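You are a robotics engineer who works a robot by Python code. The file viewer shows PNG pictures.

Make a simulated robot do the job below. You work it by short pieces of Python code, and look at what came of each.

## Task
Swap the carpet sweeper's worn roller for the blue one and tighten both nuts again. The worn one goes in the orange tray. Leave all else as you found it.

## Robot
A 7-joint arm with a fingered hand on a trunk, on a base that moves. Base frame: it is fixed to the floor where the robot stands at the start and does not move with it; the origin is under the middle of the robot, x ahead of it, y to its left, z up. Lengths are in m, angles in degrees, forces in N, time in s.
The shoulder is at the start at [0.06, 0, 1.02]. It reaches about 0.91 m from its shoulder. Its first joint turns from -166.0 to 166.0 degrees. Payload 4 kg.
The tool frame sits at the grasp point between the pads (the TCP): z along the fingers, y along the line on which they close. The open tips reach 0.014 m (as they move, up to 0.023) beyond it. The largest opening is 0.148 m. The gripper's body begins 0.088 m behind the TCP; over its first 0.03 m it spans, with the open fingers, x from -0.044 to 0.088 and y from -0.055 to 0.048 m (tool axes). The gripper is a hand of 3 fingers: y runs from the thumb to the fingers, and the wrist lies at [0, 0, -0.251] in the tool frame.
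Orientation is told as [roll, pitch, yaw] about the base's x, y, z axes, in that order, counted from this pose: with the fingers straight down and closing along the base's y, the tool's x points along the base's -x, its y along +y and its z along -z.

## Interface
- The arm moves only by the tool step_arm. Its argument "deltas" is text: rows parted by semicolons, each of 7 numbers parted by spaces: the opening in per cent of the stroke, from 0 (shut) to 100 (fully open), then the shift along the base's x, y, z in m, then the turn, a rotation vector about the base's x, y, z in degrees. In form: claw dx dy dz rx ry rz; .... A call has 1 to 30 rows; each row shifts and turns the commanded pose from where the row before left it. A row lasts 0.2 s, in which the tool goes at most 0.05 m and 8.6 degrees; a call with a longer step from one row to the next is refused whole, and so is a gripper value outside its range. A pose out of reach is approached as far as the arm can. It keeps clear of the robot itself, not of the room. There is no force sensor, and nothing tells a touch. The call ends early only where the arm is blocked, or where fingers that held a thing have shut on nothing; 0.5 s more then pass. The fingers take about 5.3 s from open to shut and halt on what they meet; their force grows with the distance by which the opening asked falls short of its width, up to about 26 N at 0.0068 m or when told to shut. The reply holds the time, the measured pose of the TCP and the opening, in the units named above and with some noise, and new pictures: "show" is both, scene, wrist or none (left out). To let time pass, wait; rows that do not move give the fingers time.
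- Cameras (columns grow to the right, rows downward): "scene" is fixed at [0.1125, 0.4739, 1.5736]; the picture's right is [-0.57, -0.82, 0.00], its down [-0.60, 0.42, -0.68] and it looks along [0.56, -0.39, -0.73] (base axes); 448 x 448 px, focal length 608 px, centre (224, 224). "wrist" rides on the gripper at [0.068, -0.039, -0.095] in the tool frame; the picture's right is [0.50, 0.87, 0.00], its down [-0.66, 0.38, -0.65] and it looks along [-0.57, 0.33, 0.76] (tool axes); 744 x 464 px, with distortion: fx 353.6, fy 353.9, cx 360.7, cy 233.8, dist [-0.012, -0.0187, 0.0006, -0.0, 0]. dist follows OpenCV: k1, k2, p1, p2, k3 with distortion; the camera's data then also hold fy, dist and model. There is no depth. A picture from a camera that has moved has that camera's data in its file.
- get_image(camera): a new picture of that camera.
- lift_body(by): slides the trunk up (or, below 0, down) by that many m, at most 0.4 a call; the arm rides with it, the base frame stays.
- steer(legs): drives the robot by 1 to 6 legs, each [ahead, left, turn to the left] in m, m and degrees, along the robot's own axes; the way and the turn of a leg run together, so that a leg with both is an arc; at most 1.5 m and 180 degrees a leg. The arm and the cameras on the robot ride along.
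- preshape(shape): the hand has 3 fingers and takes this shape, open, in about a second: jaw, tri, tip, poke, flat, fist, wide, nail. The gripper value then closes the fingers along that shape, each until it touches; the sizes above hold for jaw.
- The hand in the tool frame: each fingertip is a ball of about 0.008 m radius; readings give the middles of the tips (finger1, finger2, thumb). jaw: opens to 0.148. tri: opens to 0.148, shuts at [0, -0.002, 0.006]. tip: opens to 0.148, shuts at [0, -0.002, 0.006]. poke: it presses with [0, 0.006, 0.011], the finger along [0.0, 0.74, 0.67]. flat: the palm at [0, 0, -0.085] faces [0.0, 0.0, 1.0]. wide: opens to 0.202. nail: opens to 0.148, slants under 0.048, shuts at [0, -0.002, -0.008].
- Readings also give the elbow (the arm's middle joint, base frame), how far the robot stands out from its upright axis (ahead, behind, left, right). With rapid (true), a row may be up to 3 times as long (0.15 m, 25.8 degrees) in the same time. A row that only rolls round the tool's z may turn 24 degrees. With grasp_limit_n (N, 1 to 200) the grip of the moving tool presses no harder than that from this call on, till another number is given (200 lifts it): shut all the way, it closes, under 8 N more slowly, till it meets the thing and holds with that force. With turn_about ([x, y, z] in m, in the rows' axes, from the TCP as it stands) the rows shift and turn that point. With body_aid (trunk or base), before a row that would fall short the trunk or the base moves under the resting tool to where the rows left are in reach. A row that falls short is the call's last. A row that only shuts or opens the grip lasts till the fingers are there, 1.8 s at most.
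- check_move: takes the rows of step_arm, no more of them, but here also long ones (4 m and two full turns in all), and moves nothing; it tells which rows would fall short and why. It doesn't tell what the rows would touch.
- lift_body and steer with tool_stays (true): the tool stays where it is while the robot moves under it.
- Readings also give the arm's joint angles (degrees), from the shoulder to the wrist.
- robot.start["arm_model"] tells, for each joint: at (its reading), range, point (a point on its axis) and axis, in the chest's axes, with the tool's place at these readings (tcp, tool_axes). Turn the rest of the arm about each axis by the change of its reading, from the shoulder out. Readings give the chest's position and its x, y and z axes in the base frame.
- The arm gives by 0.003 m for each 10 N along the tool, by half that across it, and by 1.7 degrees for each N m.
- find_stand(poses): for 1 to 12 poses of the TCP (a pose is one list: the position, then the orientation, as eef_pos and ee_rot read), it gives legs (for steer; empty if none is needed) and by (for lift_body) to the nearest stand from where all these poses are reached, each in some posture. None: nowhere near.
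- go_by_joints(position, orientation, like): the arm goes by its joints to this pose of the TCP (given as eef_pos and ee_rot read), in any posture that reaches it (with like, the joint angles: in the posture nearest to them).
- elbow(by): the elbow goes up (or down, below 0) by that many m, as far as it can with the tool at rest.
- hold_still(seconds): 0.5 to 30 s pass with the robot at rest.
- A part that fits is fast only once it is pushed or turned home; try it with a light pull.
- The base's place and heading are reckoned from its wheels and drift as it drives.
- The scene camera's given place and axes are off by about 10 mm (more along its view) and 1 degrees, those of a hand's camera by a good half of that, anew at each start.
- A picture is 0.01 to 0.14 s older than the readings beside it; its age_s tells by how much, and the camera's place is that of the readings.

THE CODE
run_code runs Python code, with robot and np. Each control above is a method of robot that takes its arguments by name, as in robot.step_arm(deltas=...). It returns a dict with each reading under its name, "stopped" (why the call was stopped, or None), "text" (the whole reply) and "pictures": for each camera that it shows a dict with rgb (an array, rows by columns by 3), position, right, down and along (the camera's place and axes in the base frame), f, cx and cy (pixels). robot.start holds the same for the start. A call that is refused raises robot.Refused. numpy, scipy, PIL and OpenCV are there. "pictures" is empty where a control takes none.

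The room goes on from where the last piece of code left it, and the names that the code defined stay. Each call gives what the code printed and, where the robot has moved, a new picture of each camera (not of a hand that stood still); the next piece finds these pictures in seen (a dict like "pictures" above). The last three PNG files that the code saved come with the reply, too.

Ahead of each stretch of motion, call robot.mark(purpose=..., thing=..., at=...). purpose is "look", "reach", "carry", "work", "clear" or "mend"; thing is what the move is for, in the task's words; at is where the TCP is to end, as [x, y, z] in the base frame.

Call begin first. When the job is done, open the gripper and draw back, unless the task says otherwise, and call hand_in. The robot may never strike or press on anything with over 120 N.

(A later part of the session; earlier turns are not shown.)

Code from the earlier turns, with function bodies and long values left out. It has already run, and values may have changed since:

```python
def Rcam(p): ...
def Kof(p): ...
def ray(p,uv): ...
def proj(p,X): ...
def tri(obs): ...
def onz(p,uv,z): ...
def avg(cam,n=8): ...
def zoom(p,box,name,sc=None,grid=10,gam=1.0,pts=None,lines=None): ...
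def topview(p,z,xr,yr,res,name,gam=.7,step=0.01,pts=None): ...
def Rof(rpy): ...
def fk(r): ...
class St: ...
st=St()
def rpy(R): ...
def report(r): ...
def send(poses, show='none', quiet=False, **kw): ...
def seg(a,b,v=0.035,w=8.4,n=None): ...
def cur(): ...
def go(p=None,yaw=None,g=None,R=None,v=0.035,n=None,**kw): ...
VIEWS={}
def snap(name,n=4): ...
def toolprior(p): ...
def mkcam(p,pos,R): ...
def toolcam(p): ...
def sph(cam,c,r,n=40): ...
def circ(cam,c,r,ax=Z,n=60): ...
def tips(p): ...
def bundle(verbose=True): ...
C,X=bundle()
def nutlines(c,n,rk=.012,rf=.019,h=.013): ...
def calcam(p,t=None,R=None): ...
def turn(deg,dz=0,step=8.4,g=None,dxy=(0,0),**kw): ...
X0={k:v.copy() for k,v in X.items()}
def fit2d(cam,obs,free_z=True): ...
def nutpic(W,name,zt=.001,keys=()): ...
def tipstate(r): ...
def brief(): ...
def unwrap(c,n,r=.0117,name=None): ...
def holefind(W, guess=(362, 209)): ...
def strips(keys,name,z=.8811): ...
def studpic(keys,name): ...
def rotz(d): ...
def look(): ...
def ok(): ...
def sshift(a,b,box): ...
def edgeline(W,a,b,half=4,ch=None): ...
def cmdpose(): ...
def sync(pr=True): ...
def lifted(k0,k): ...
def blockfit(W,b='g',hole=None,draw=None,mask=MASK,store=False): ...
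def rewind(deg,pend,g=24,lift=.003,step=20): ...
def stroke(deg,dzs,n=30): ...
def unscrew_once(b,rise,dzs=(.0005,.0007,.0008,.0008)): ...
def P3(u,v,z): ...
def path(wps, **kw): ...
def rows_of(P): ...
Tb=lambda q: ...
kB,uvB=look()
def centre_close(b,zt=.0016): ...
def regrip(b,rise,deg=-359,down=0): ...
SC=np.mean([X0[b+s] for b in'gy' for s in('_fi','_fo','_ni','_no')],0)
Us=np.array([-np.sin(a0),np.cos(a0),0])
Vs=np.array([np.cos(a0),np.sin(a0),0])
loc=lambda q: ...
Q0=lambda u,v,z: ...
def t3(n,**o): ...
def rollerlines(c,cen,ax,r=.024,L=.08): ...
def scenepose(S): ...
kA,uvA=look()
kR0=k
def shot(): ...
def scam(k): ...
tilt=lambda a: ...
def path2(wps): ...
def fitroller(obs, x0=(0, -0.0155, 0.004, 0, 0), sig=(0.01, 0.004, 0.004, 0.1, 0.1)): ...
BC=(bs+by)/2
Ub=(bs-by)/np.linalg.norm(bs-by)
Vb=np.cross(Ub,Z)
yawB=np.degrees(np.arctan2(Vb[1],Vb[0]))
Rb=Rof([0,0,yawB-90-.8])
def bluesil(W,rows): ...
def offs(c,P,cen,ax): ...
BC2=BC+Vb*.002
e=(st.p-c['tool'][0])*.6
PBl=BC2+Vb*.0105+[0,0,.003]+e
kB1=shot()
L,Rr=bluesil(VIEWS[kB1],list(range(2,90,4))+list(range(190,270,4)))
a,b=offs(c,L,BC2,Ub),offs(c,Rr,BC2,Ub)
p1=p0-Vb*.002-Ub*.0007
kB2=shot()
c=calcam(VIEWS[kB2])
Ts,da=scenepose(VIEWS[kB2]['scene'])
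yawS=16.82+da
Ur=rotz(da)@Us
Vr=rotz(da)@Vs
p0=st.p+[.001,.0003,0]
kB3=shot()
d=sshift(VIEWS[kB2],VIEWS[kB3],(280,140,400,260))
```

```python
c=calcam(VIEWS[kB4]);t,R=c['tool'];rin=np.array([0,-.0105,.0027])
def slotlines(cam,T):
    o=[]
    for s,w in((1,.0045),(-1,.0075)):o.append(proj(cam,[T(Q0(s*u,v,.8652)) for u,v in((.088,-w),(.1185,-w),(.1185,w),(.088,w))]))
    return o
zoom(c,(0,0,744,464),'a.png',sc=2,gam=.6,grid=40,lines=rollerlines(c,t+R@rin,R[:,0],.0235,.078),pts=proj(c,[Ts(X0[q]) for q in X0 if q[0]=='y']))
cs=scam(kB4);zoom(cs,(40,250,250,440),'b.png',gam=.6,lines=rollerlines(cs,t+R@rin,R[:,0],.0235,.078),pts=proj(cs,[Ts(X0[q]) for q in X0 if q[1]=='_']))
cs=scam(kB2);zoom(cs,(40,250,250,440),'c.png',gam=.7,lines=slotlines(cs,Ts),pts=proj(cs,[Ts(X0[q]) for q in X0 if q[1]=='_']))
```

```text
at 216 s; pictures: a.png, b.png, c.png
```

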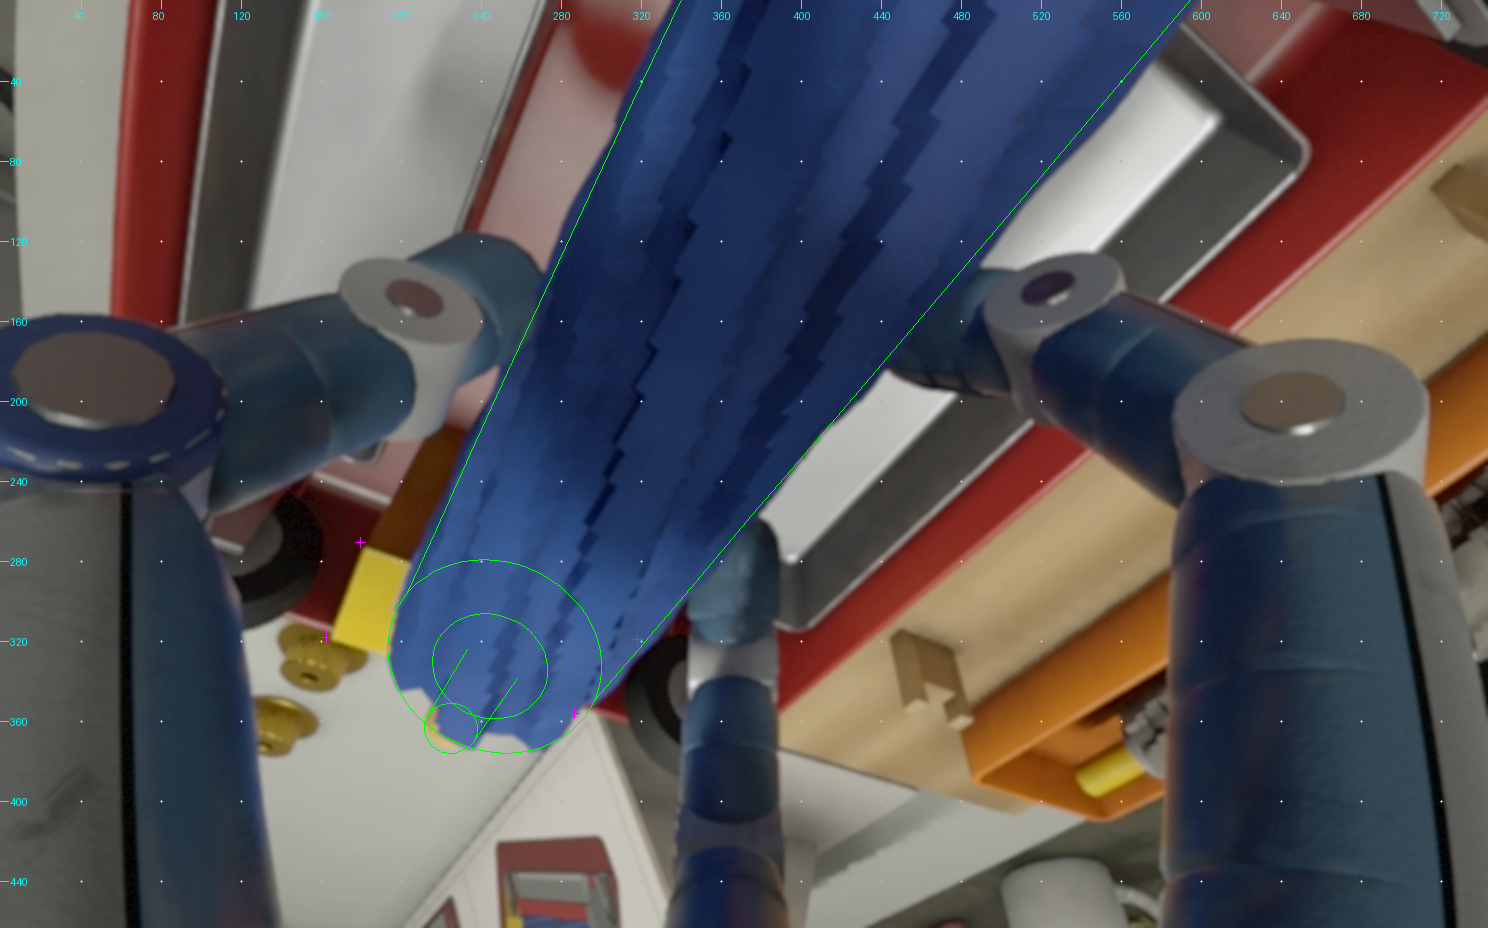

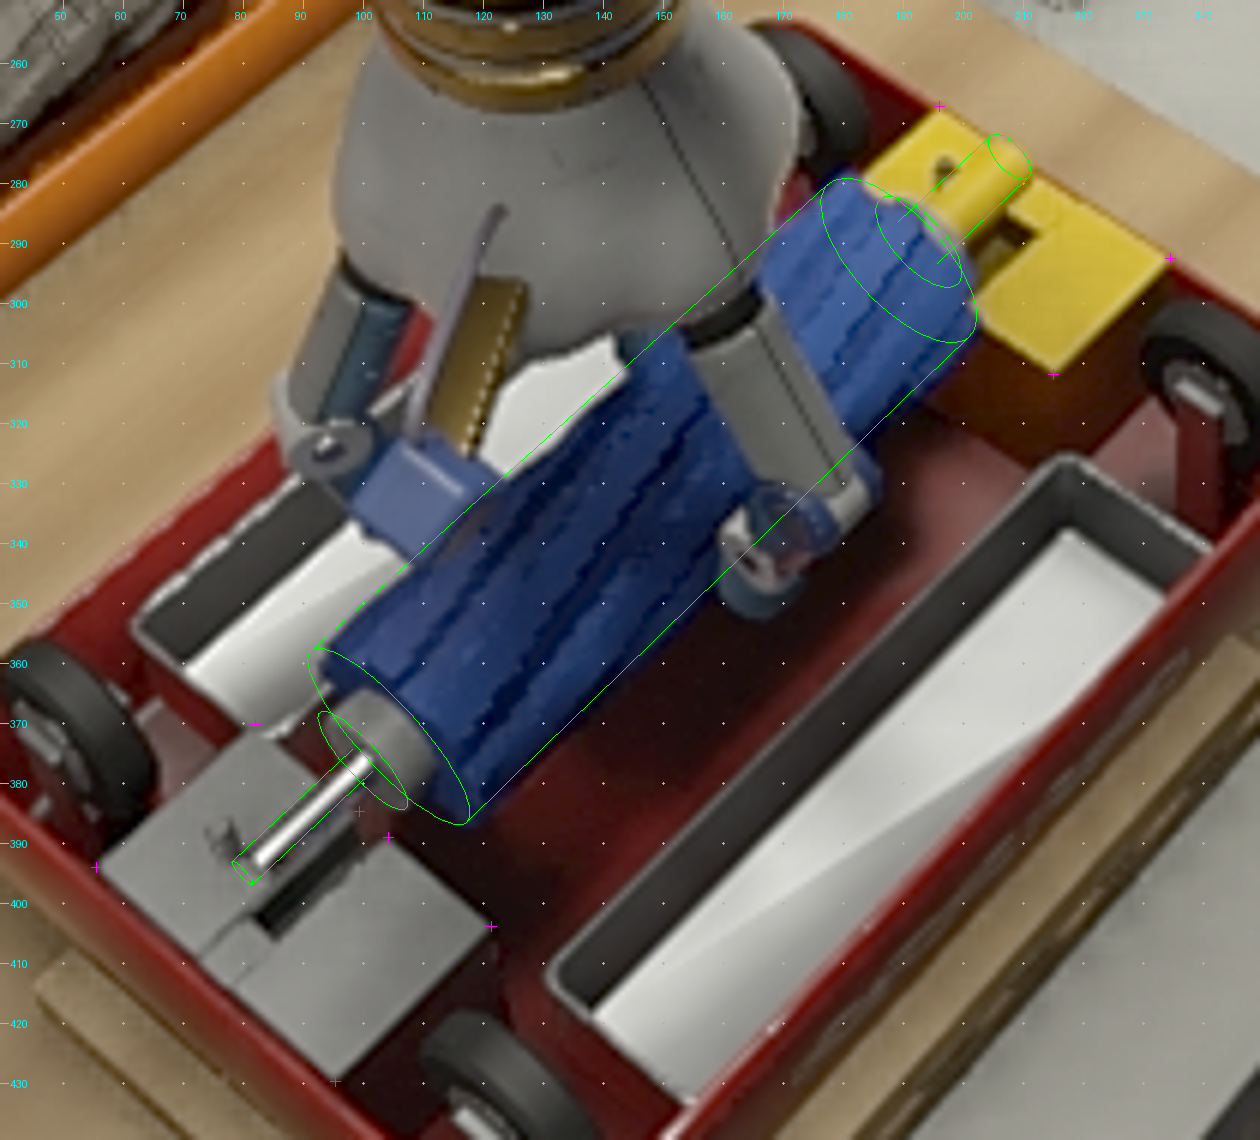

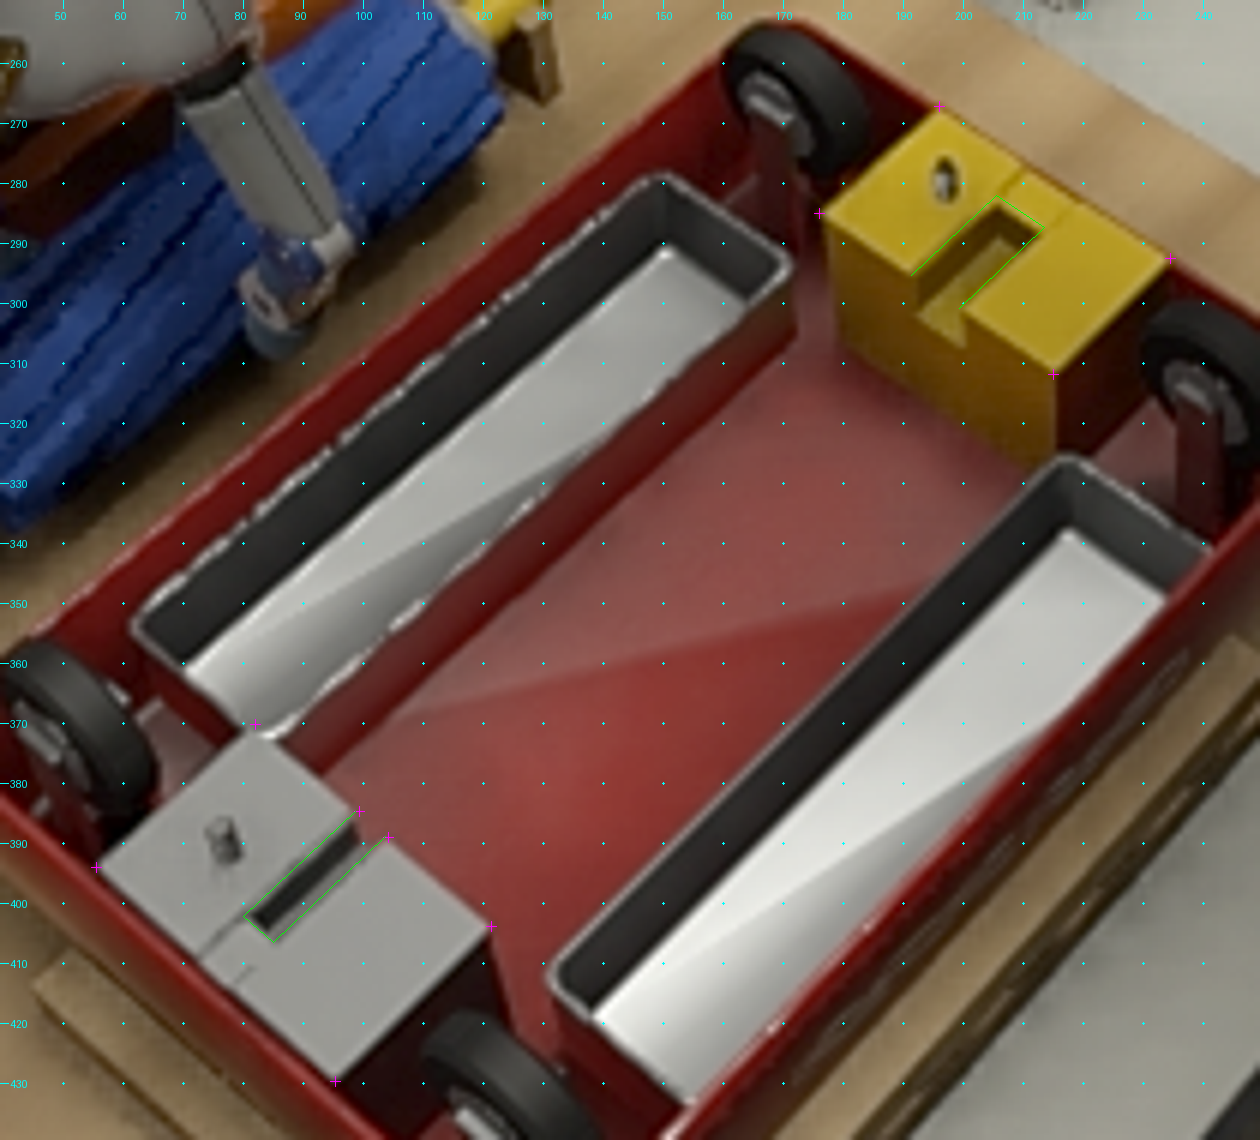

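```python
sync();print(loc(t),(t-Ts(SC))@Ur,(t-Ts(SC))@Vr)
go(st.p+Vr*.0003-[0,0,.0145],R=rotz(-.2)@st.R,n=3);kB5=shot()
def ends(k,rin=rin):
    c=calcam(VIEWS[k]);t,R=c['tool'];cs=scam(k);cen=t+R@rin
    print('roller centre u,v,z',(cen-Ts(SC))@Ur,(cen-Ts(SC))@Vr,cen[2],'yaw',rpy(R)[2]+90-yawS)
    ideal=Ts(Q0(0,0,cen[2]))
    Ls=[proj(cs,[ideal+s*u*Ur for u in(.086,.116)]) for s in(1,-1)]+[circ(cs,ideal+.116*Ur,.003,Ur),circ(cs,ideal-.116*Ur,.006,Ur),circ(cs,ideal+.086*Ur,.013,Ur),circ(cs,ideal-.086*Ur,.013,Ur)]
    zoom(cs,(65,360,130,420),'a.png',gam=.7,sc=14,lines=Ls);zoom(cs,(170,260,230,315),'b.png',gam=.9,sc=14,lines=Ls)
ends(kB5)
```

```text
sync [ 0.2 -0.3 -0.4]
[-0.0007  0.0126  0.8904] 0.0007858715295302106 0.01072612609957462
t 217.1 stop None | cmd [0.5528 0.302  0.8771] [  0.    0.  -75.1] | meas [0.5532, 0.302, 0.8769] [-0.1, 0.0, -74.4] | fk [0.5532 0.3024 0.8767] [ -0.2   0.1 -74.2]
   w 0.0593 tips [[0.0286, 0.0185, 0.0047], [-0.0279, 0.0196, 0.0056], [-0.0003, -0.0399, 0.0059]] q [38.6, 46.2, 66.5, 102.0, -46.8, 64.9, 43.7] chest [0.0735, 0.1053, 1.0198]
roller centre u,v,z -0.0003695544493662081 0.0006692867441957418 0.8743441073835262 yaw -0.2538803615405172
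at 217 s; pictures: scene, wrist, a.png, b.png
```

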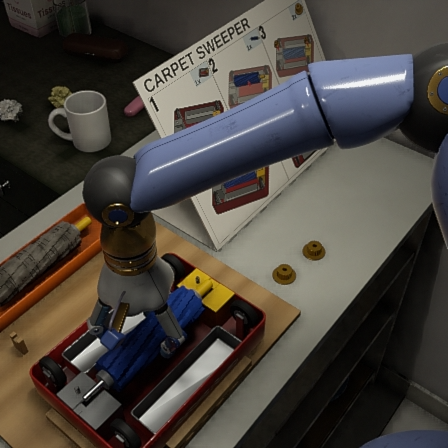

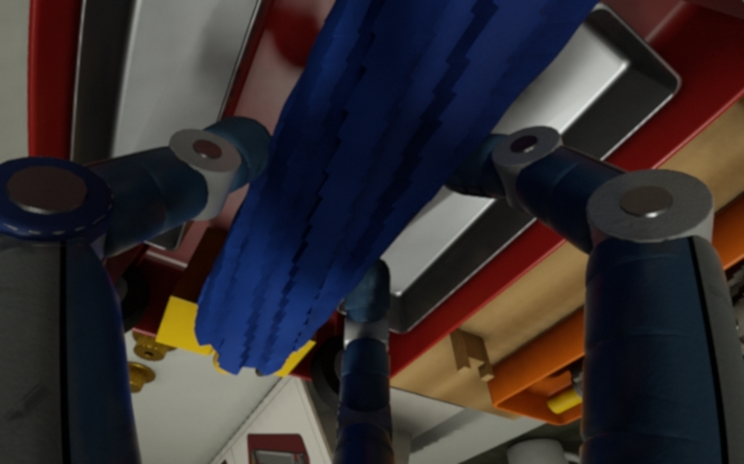

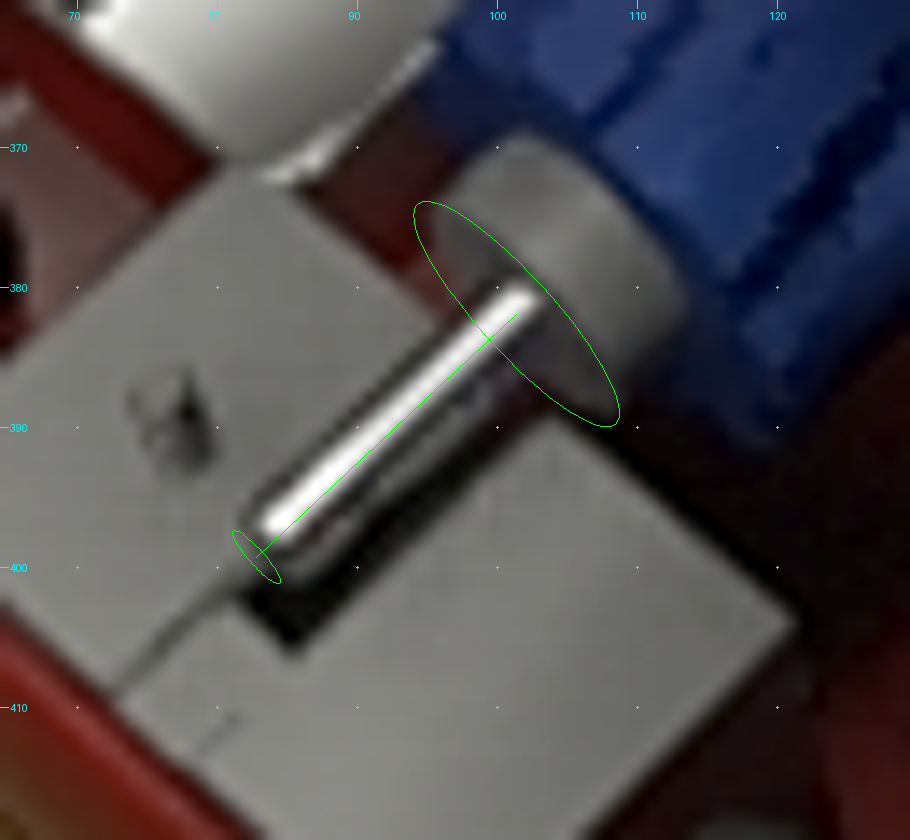

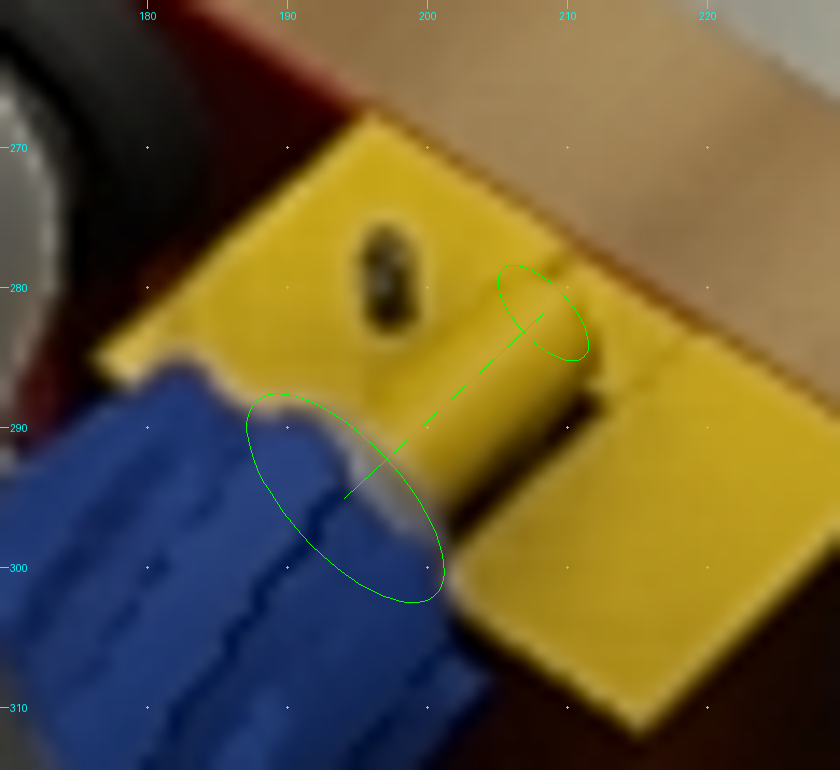

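```python
p0=st.p+Ur*.0011
send([(39,p0-[0,0,dz],st.R) for dz in(.001,.004,.007,.010,.013,.0155)]);brief();kB6=shot();ends(kB6)
print(sshift(VIEWS[kB5]['scene'],VIEWS[kB6]['scene'],(125,400,175,444)),sshift(VIEWS[kB5]['scene'],VIEWS[kB6]['scene'],(225,320,265,350)))
print('roller in hand',sshift(VIEWS[kB5],VIEWS[kB6],(350,20,480,110)),sshift(VIEWS[kB5],VIEWS[kB6],(225,270,305,340)))
```

```text
t 218.5 stop None | cmd [0.5525 0.303  0.8616] [  0.    0.  -75.1] | meas [0.5532, 0.3035, 0.862] [-0.1, 0.0, -74.4] | fk [0.5538 0.3039 0.8619] [ -0.1   0.1 -74.4]
   w 0.0593 tips [[0.0286, 0.0185, 0.0047], [-0.0279, 0.0196, 0.0056], [-0.0003, -0.0399, 0.0059]] q [38.0, 47.8, 65.8, 102.6, -48.8, 63.7, 45.3] chest [0.0735, 0.1053, 1.0192]
yaw -75 (-74.4) z 0.8616 err [1.  0.6 0.4] w 0.0593 rad [34.1 34.1 39.9] ang [ 3. -5. -0.] z [4.7 5.6 5.9] j3,j7 65.8 45.3
roller centre u,v,z 0.001067873416380172 0.001122796304145389 0.8589627055356288 yaw -0.31678339079258677
[ 0.01 -0.02  1.  ] [0.01 0.02 1.  ]
roller in hand [-0.16 -0.15  0.99] [ 0.05 -0.05  0.99]
at 219 s; pictures: scene, wrist, a.png, b.png
```

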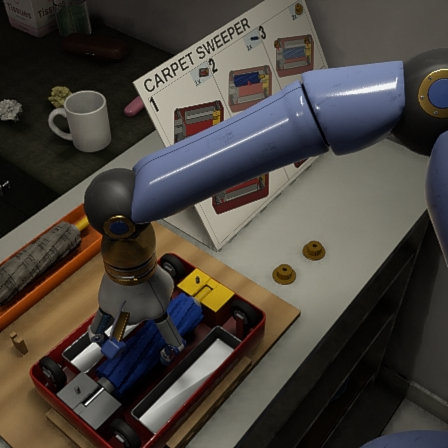

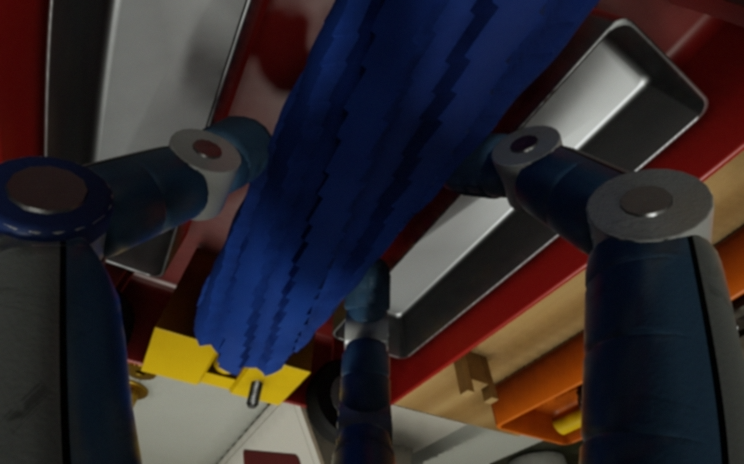

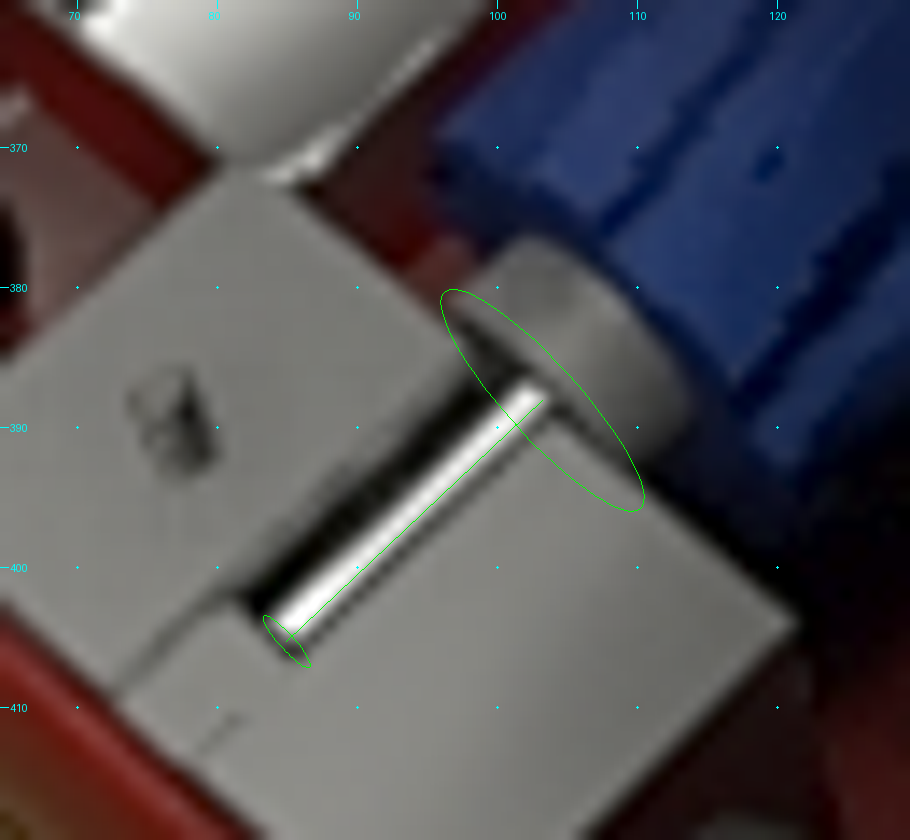

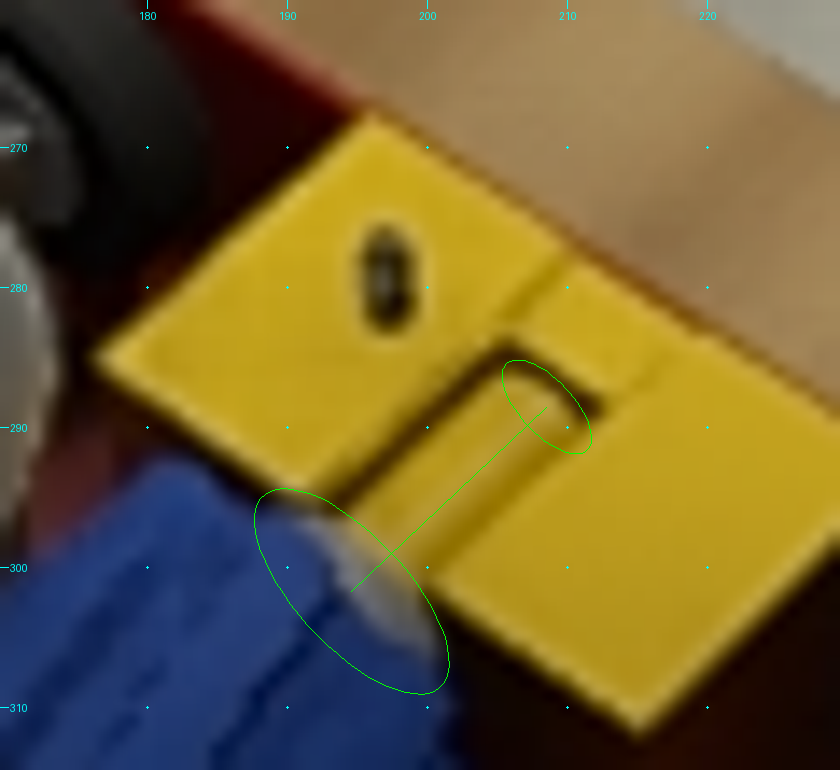

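```python
go(st.p-[0,0,.0017],n=1,quiet=True);brief();kB7=shot()
print('roller in hand',sshift(VIEWS[kB6],VIEWS[kB7],(350,20,480,110)),sshift(VIEWS[kB6],VIEWS[kB7],(225,270,305,340)))
robot.mark(purpose='clear',thing='blue roller',at=list(st.p+[0,0,.06]))
go(g=50,n=1);kB8=shot();sync()
cs=scam(kR0);cw=calcam(VIEWS[kR0])
zoom(cs,(265,235,335,290),'c.png',gam=.7)
ends(kB8)
```

```text
yaw -75 (-74.4) z 0.8599 err [0.4 0.1 0.9] w 0.0594 rad [34.1 34.1 39.9] ang [ 3. -5. -0.] z [4.7 5.6 5.9] j3,j7 65.7 45.3
roller in hand [ 0.85 -0.16  0.99] [0.28 0.84 0.99]
t 220.2 stop None | cmd [0.5525 0.303  0.8599] [  0.    0.  -75.1] | meas [0.5531, 0.3025, 0.8608] [-0.1, 0.0, -74.4] | fk [0.5525 0.3036 0.8604] [ -0.1   0.  -74.2]
   w 0.0747 tips [[0.04, 0.023, 0.0061], [-0.0407, 0.0233, 0.0062], [0.0, -0.045, 0.0069]] q [38.0, 47.8, 65.7, 102.9, -48.9, 63.5, 45.3] chest [0.0734, 0.1053, 1.0192]
   sync [-0.1 -0.1  0.4]
roller centre u,v,z 0.0009851406650139805 0.0005389774769941788 0.8578668155724566 yaw -0.26947960177859187
at 220 s; pictures: scene, wrist, c.png, a.png, b.png
```

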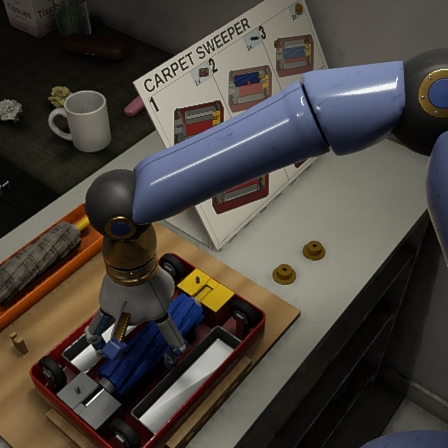

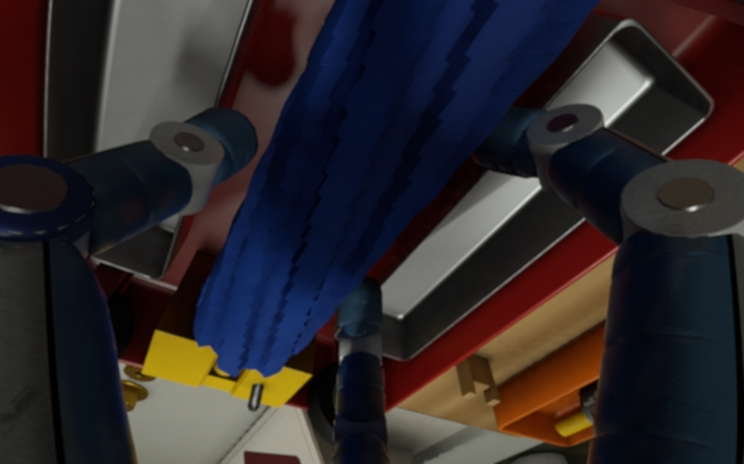

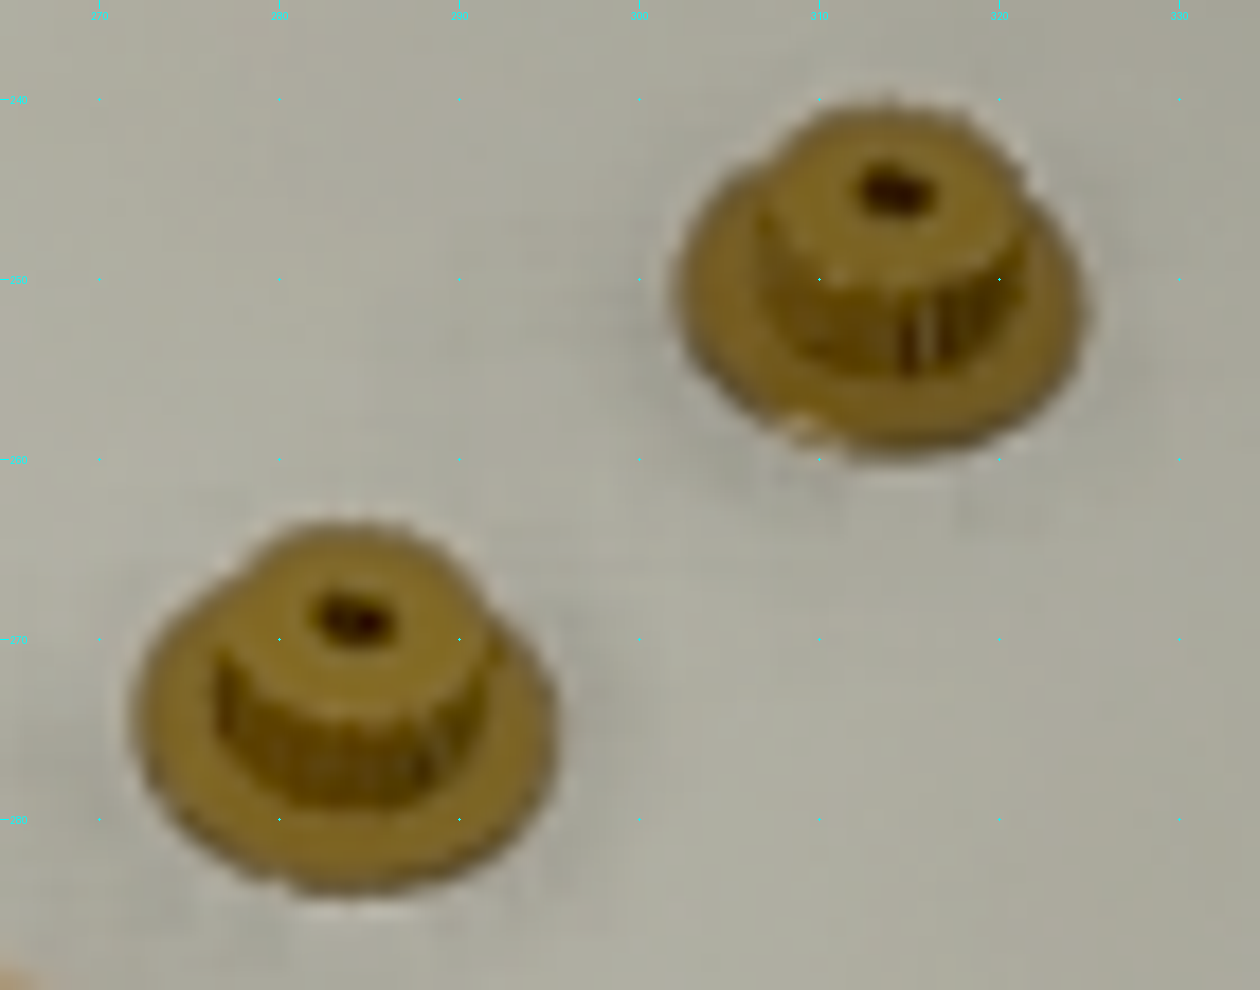

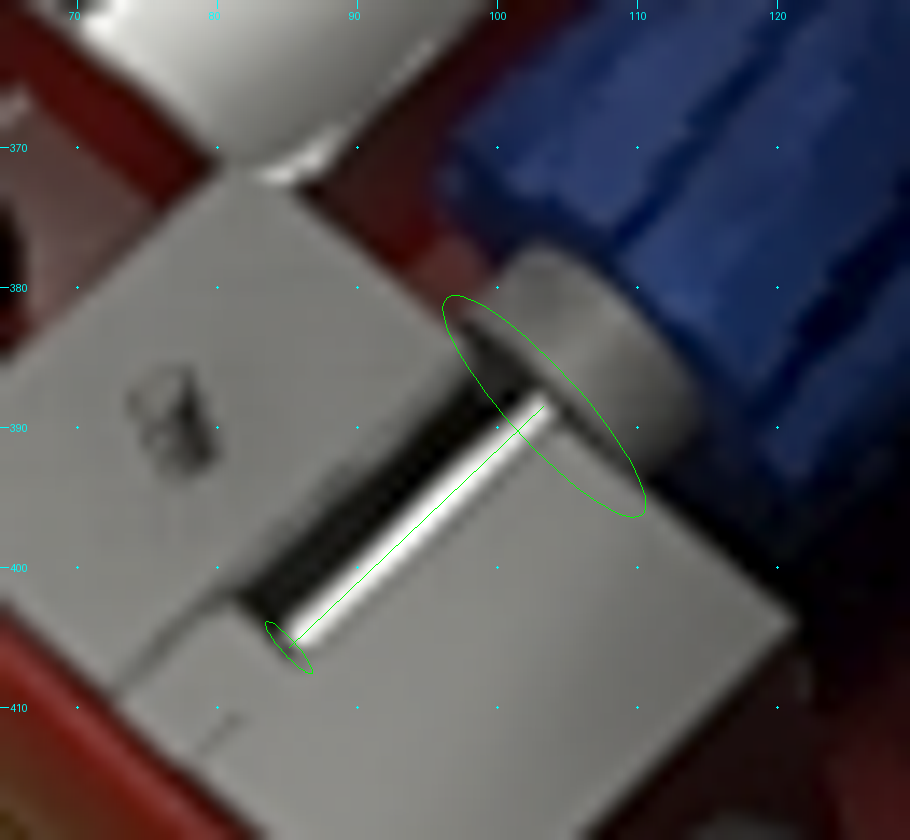

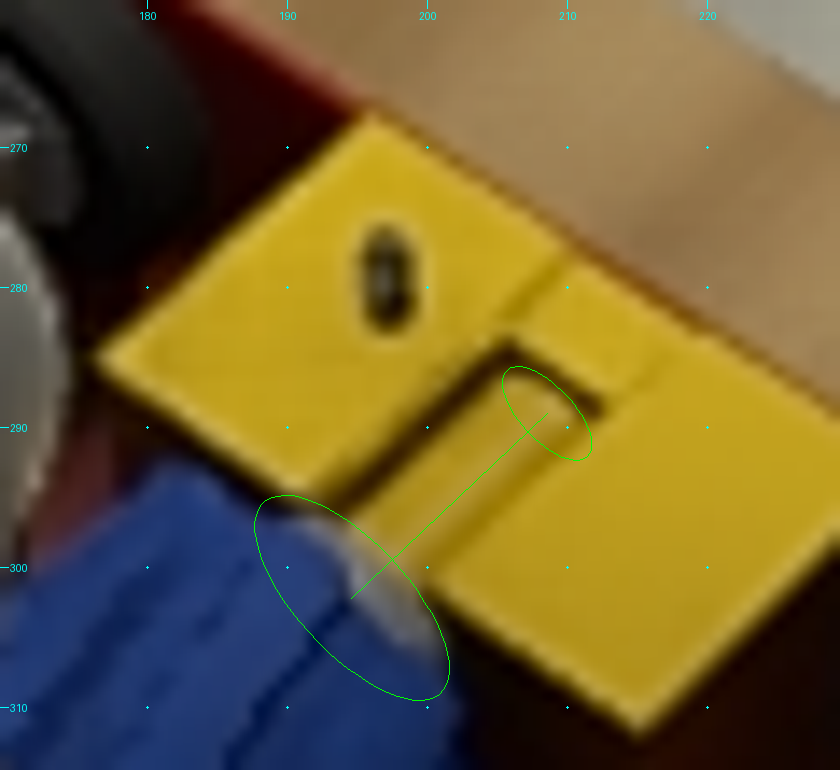

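```python
cA=calcam(VIEWS[kA]);cB=calcam(VIEWS[kB])
NA,e=tri([(cA,uvA),(C['S'],np.array((284.1,268.8)))]);print(NA,e)
NB,e=tri([(cB,uvB),(cA,np.array((132.5,65.5)))]);print(NB,e,tri([(cB,uvB),(cA,np.array((132.5,65.5))),(C['S'],np.array((314.1,245.1)))]))
NA=onz(cA,uvA,.8158);print(NA)
robot.mark(purpose='reach',thing='nut of the yellow block',at=list(NA+[0,0,.0012]))
p0=st.p.copy();dy=20-rpy(st.R)[2]
P=path([(3,p0+[0,0,.04],0,52),(5,p0+[0,-.015,.068],dy*2/13,26),(12,NA+[0,.035,.108],dy*9/13,26),(14,NA+[0,.002,.07],dy*11/13,26),(17,NA+[0,0,.022],dy,26)])
print(robot.check_move(deltas=rows_of(P))['text'])
send(P);k=shot();c=calcam(VIEWS[k]);g0=proj(c,NA)[0];uv=holefind(VIEWS[k],g0);print(g0,uv,onz(c,uv,.8158),c['tool'][0])
zoom(c,(280,90,450,260),'a.png',gam=.6,lines=nutlines(c,NA,.0118,.019))
zoom(scam(k),(20,240,280,448),'b.png',gam=.7)
```

```text
[0.5696 0.0507 0.8133] [array([ 0.6, -0.8]), array([-0.1, -0.2])]
[ 0.5815 -0.0211  0.8139] [array([ 0., -0.]), array([-0.,  0.])] (array([ 0.5822, -0.0211,  0.8122]), [array([-0.3, -1.4]), array([ 2.1, -0. ]), array([-0.1, -0.5])])
[0.5687 0.0495 0.8158]
every row is in reach
fingertips at the last pose, as now bent (base frame): [[0.524, 0.057, 0.831], [0.598, 0.085, 0.831], [0.585, 0.008, 0.831]]
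t 224.1 stop None | cmd [0.5687 0.0495 0.8378] [ 0.  0. 20.] | meas [0.5683, 0.0494, 0.8347] [0.1, 0.0, 20.9] | fk [0.5696 0.0504 0.8357] [ 0.2 -0.1 21. ]
   w 0.0385 tips [[0.0228, 0.0135, 0.0051], [-0.0226, 0.0144, 0.0057], [-0.0006, -0.0274, 0.0067]] q [77.7, 66.4, 82.5, 107.5, -69.0, 76.3, -69.5] chest [0.0734, 0.1052, 1.0191]
[361.2043 181.0224] [359.7043 180.0224] [0.5689 0.0489 0.8158] [0.569  0.05   0.8347]
at 224 s; pictures: scene, wrist, a.png, b.png
```

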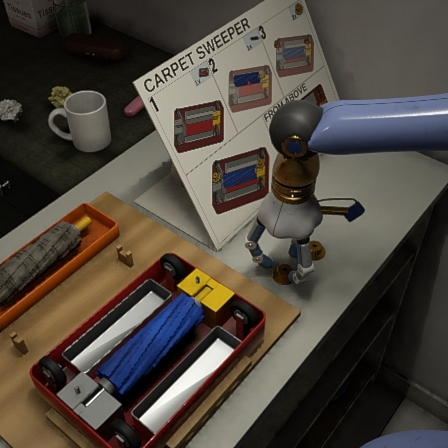

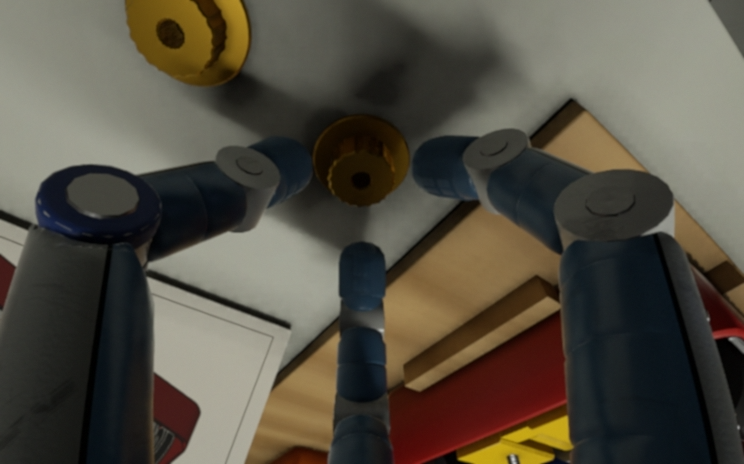

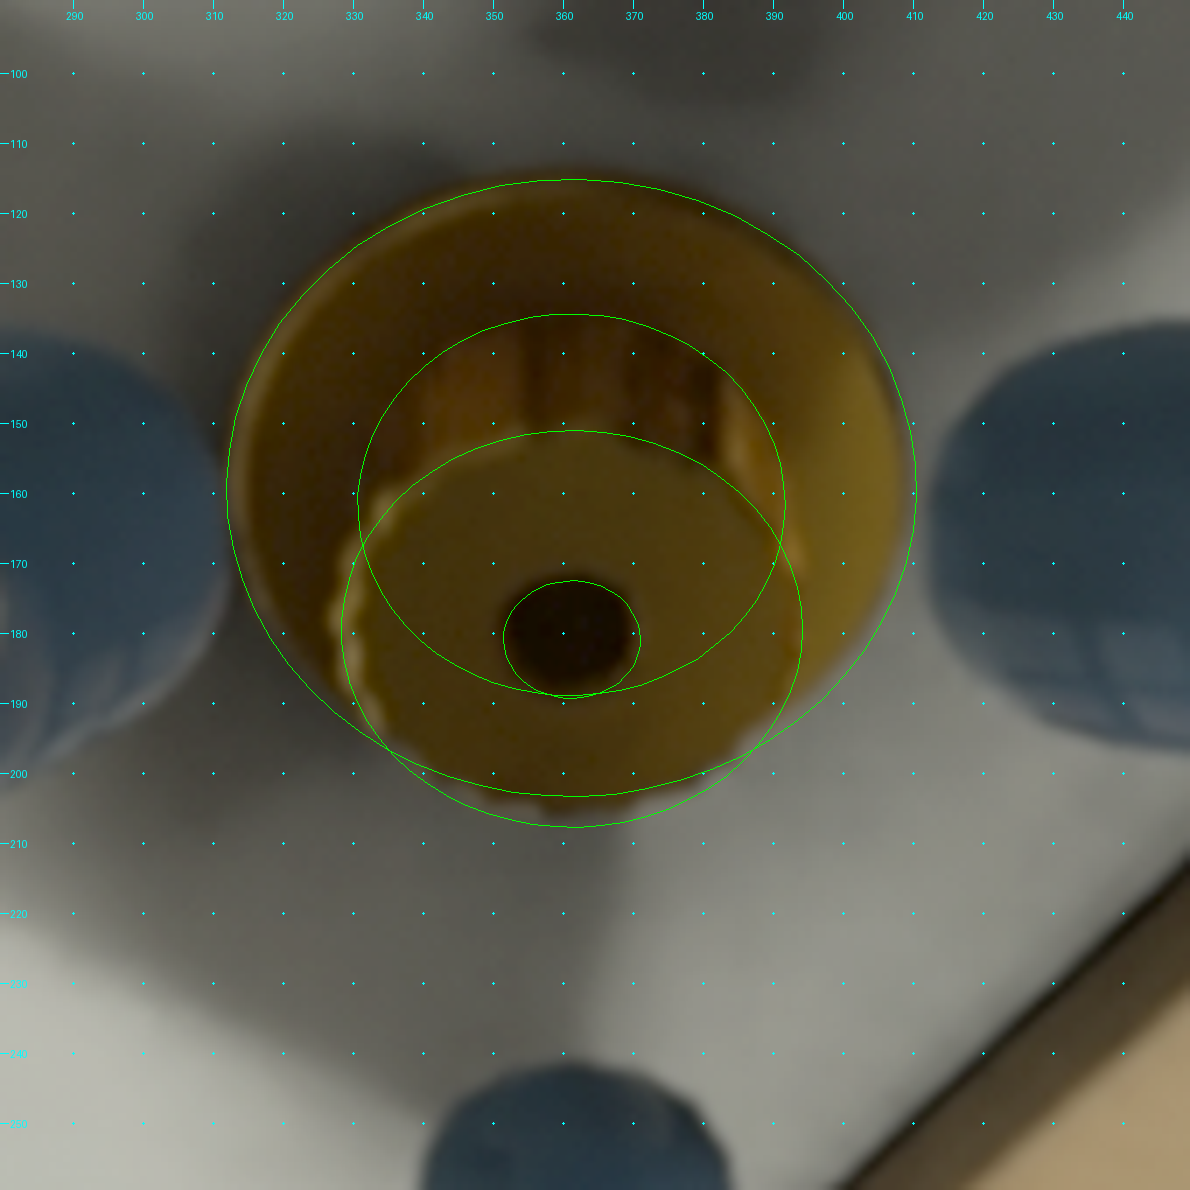

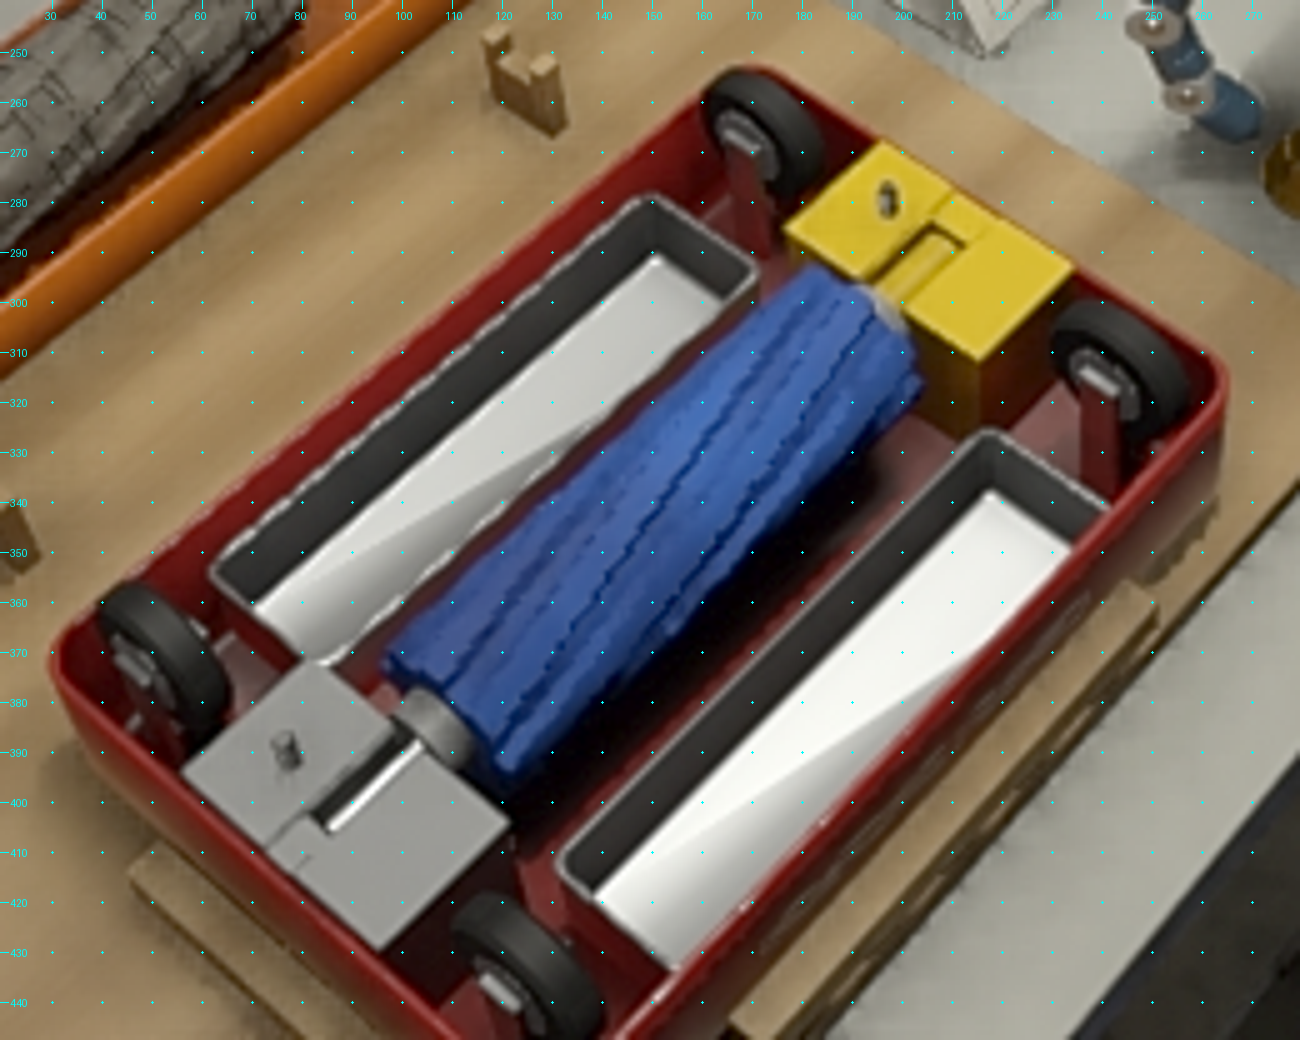

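```python
Ts,da=scenepose(VIEWS[k]['scene']);sync()
n=onz(c,uv,.8145)
go([n[0]-.0002,n[1]-.0003,.8163],n=4,g=22,quiet=True);brief();k,uv=look();nutpic(VIEWS[k],'a.png')
```

```text
scene pose: cc [0.99, 0.99] rot -0.92 centre [0.5422 0.2992 0.8652] G [0.5279 0.4108 0.8811] Y [0.5887 0.1969 0.8814]
   sync [ 0.  -0.1 -0.7]
yaw 20 (20.8) z 0.8163 err [-0.3  0.4 -0.2] w 0.0325 rad [24.5 24.4 23.9] ang [ 1. -1.  1.] z [6.1 5.5 6.1] j3,j7 80.1 -68.8
   W82 hole [362.  212.5]
tool [0.5688 0.0493 0.8162] [ 0.16  0.02 20.8 ]
at 225 s; pictures: scene, wrist, a.png
```

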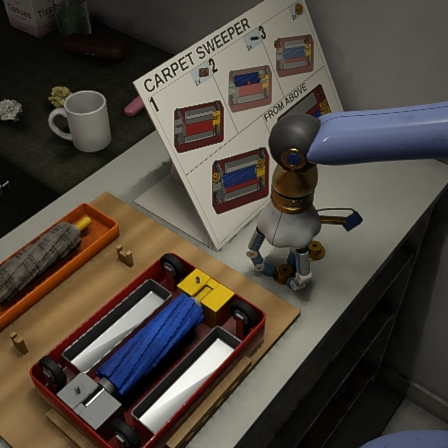

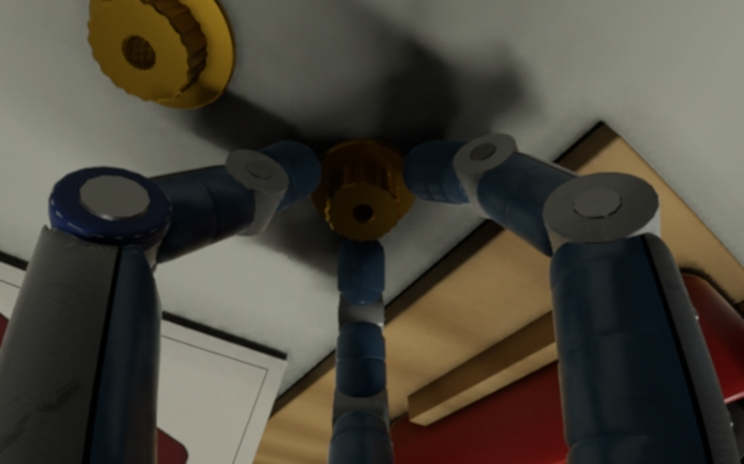

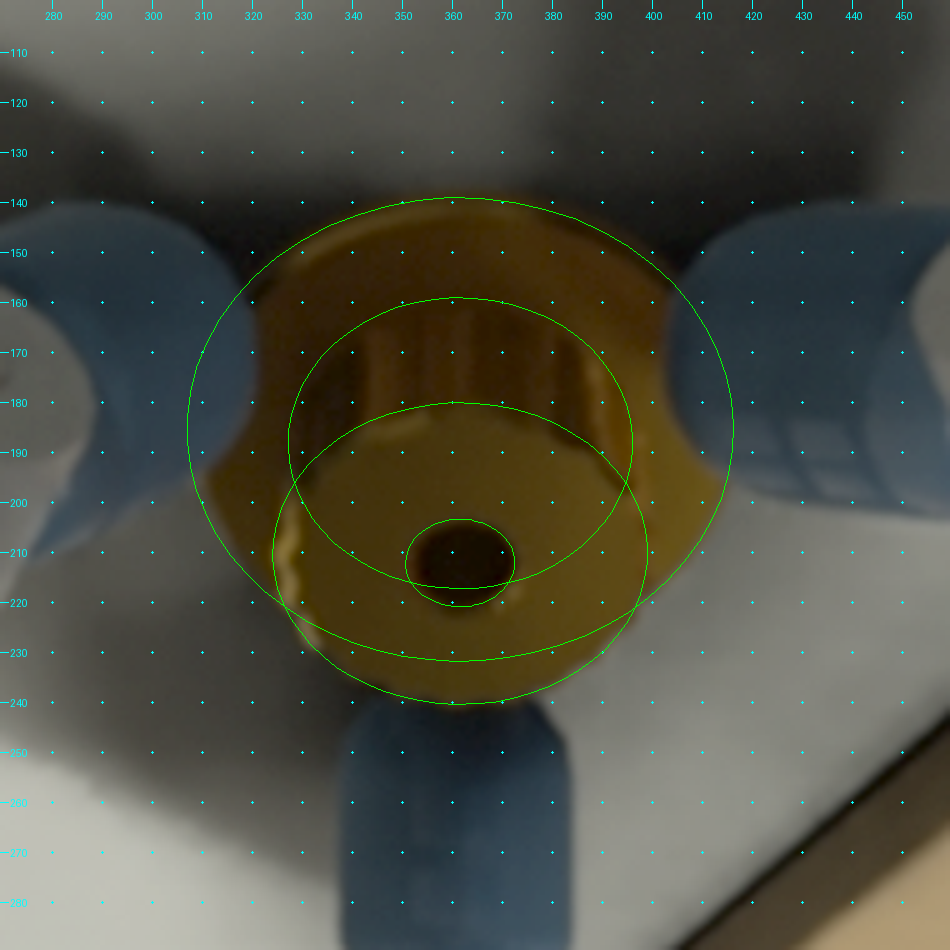

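```python
go(g=0,n=1,quiet=True,grasp_limit_n=8);assert ok();k0,uv=look();sync(False);nutpic(VIEWS[k0],'a.png')
pY=np.array([.5885,.1957,.9])
robot.mark(purpose='carry',thing='nut of the yellow block',at=[pY[0],pY[1],.886])
p0=st.p.copy();dy=106.3-rpy(st.R)[2]
P=path([(2,p0+[0,0,.014],0,0),(6,p0+[0,.015,.095],dy*4/12,0),(11,pY+[0,-.012,.024],dy*9/12,0),(14,pY+[0,0,.004],dy,0),(16,pY,dy,0)])
print(robot.check_move(deltas=rows_of(P))['text'])
send(P);brief();k,uv=look();sync();blockfit(VIEWS[k],'y',draw='b.png',store=True);nutpic(VIEWS[k],'c.png')
```

```text
yaw 20 (20.9) z 0.8163 err [-0.1  1.6  1.4] w 0.0193 rad [19.9 19.2 18.4] ang [ 2.  5. -2.] z [6.5 7.2 6.8] j3,j7 80.4 -68.9
   W83 hole [360. 209.]
tool [0.569  0.0505 0.8176] [ 0.28 -0.14 20.91]
every row is in reach
fingertips at the last pose, as now bent (base frame): [[0.585, 0.176, 0.893], [0.576, 0.209, 0.893], [0.606, 0.201, 0.894]]
t 230.1 stop None | cmd [0.5885 0.1957 0.9   ] [  0.    0.  106.3] | meas [0.5903, 0.1974, 0.8989] [-0.1, -0.1, 106.8] | fk [0.591  0.1975 0.8989] [ -0.1  -0.1 106.9]
   w 0.0183 tips [[0.0166, 0.0103, 0.0073], [-0.0175, 0.008, 0.0072], [-0.0006, -0.0184, 0.0068]] q [57.3, 70.3, 93.8, 99.2, -69.9, 90.3, -138.5] chest [0.0738, 0.1054, 1.0188]
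yaw 106 (106.8) z 0.9000 err [ 2.2  1.8 -1.1] w 0.0183 rad [19.5 19.2 18.4] ang [ 2.  5. -2.] z [7.3 7.2 6.8] j3,j7 93.8 -138.5
   W84 hole [361.  210.5]
   sync [ 0.6 -0.5  0.3]
   block n 64 mad 0.11 rot -0.04 axis [0.5891 0.1962] tool [0.59   0.1979 0.8992] hole [361.  210.5] axis px [366.9 181.7] rise 18.76
tool [0.59   0.1979 0.8992] [ -0.01  -0.11 106.87]
at 230 s; pictures: scene, wrist, a.png, b.png, c.png
```

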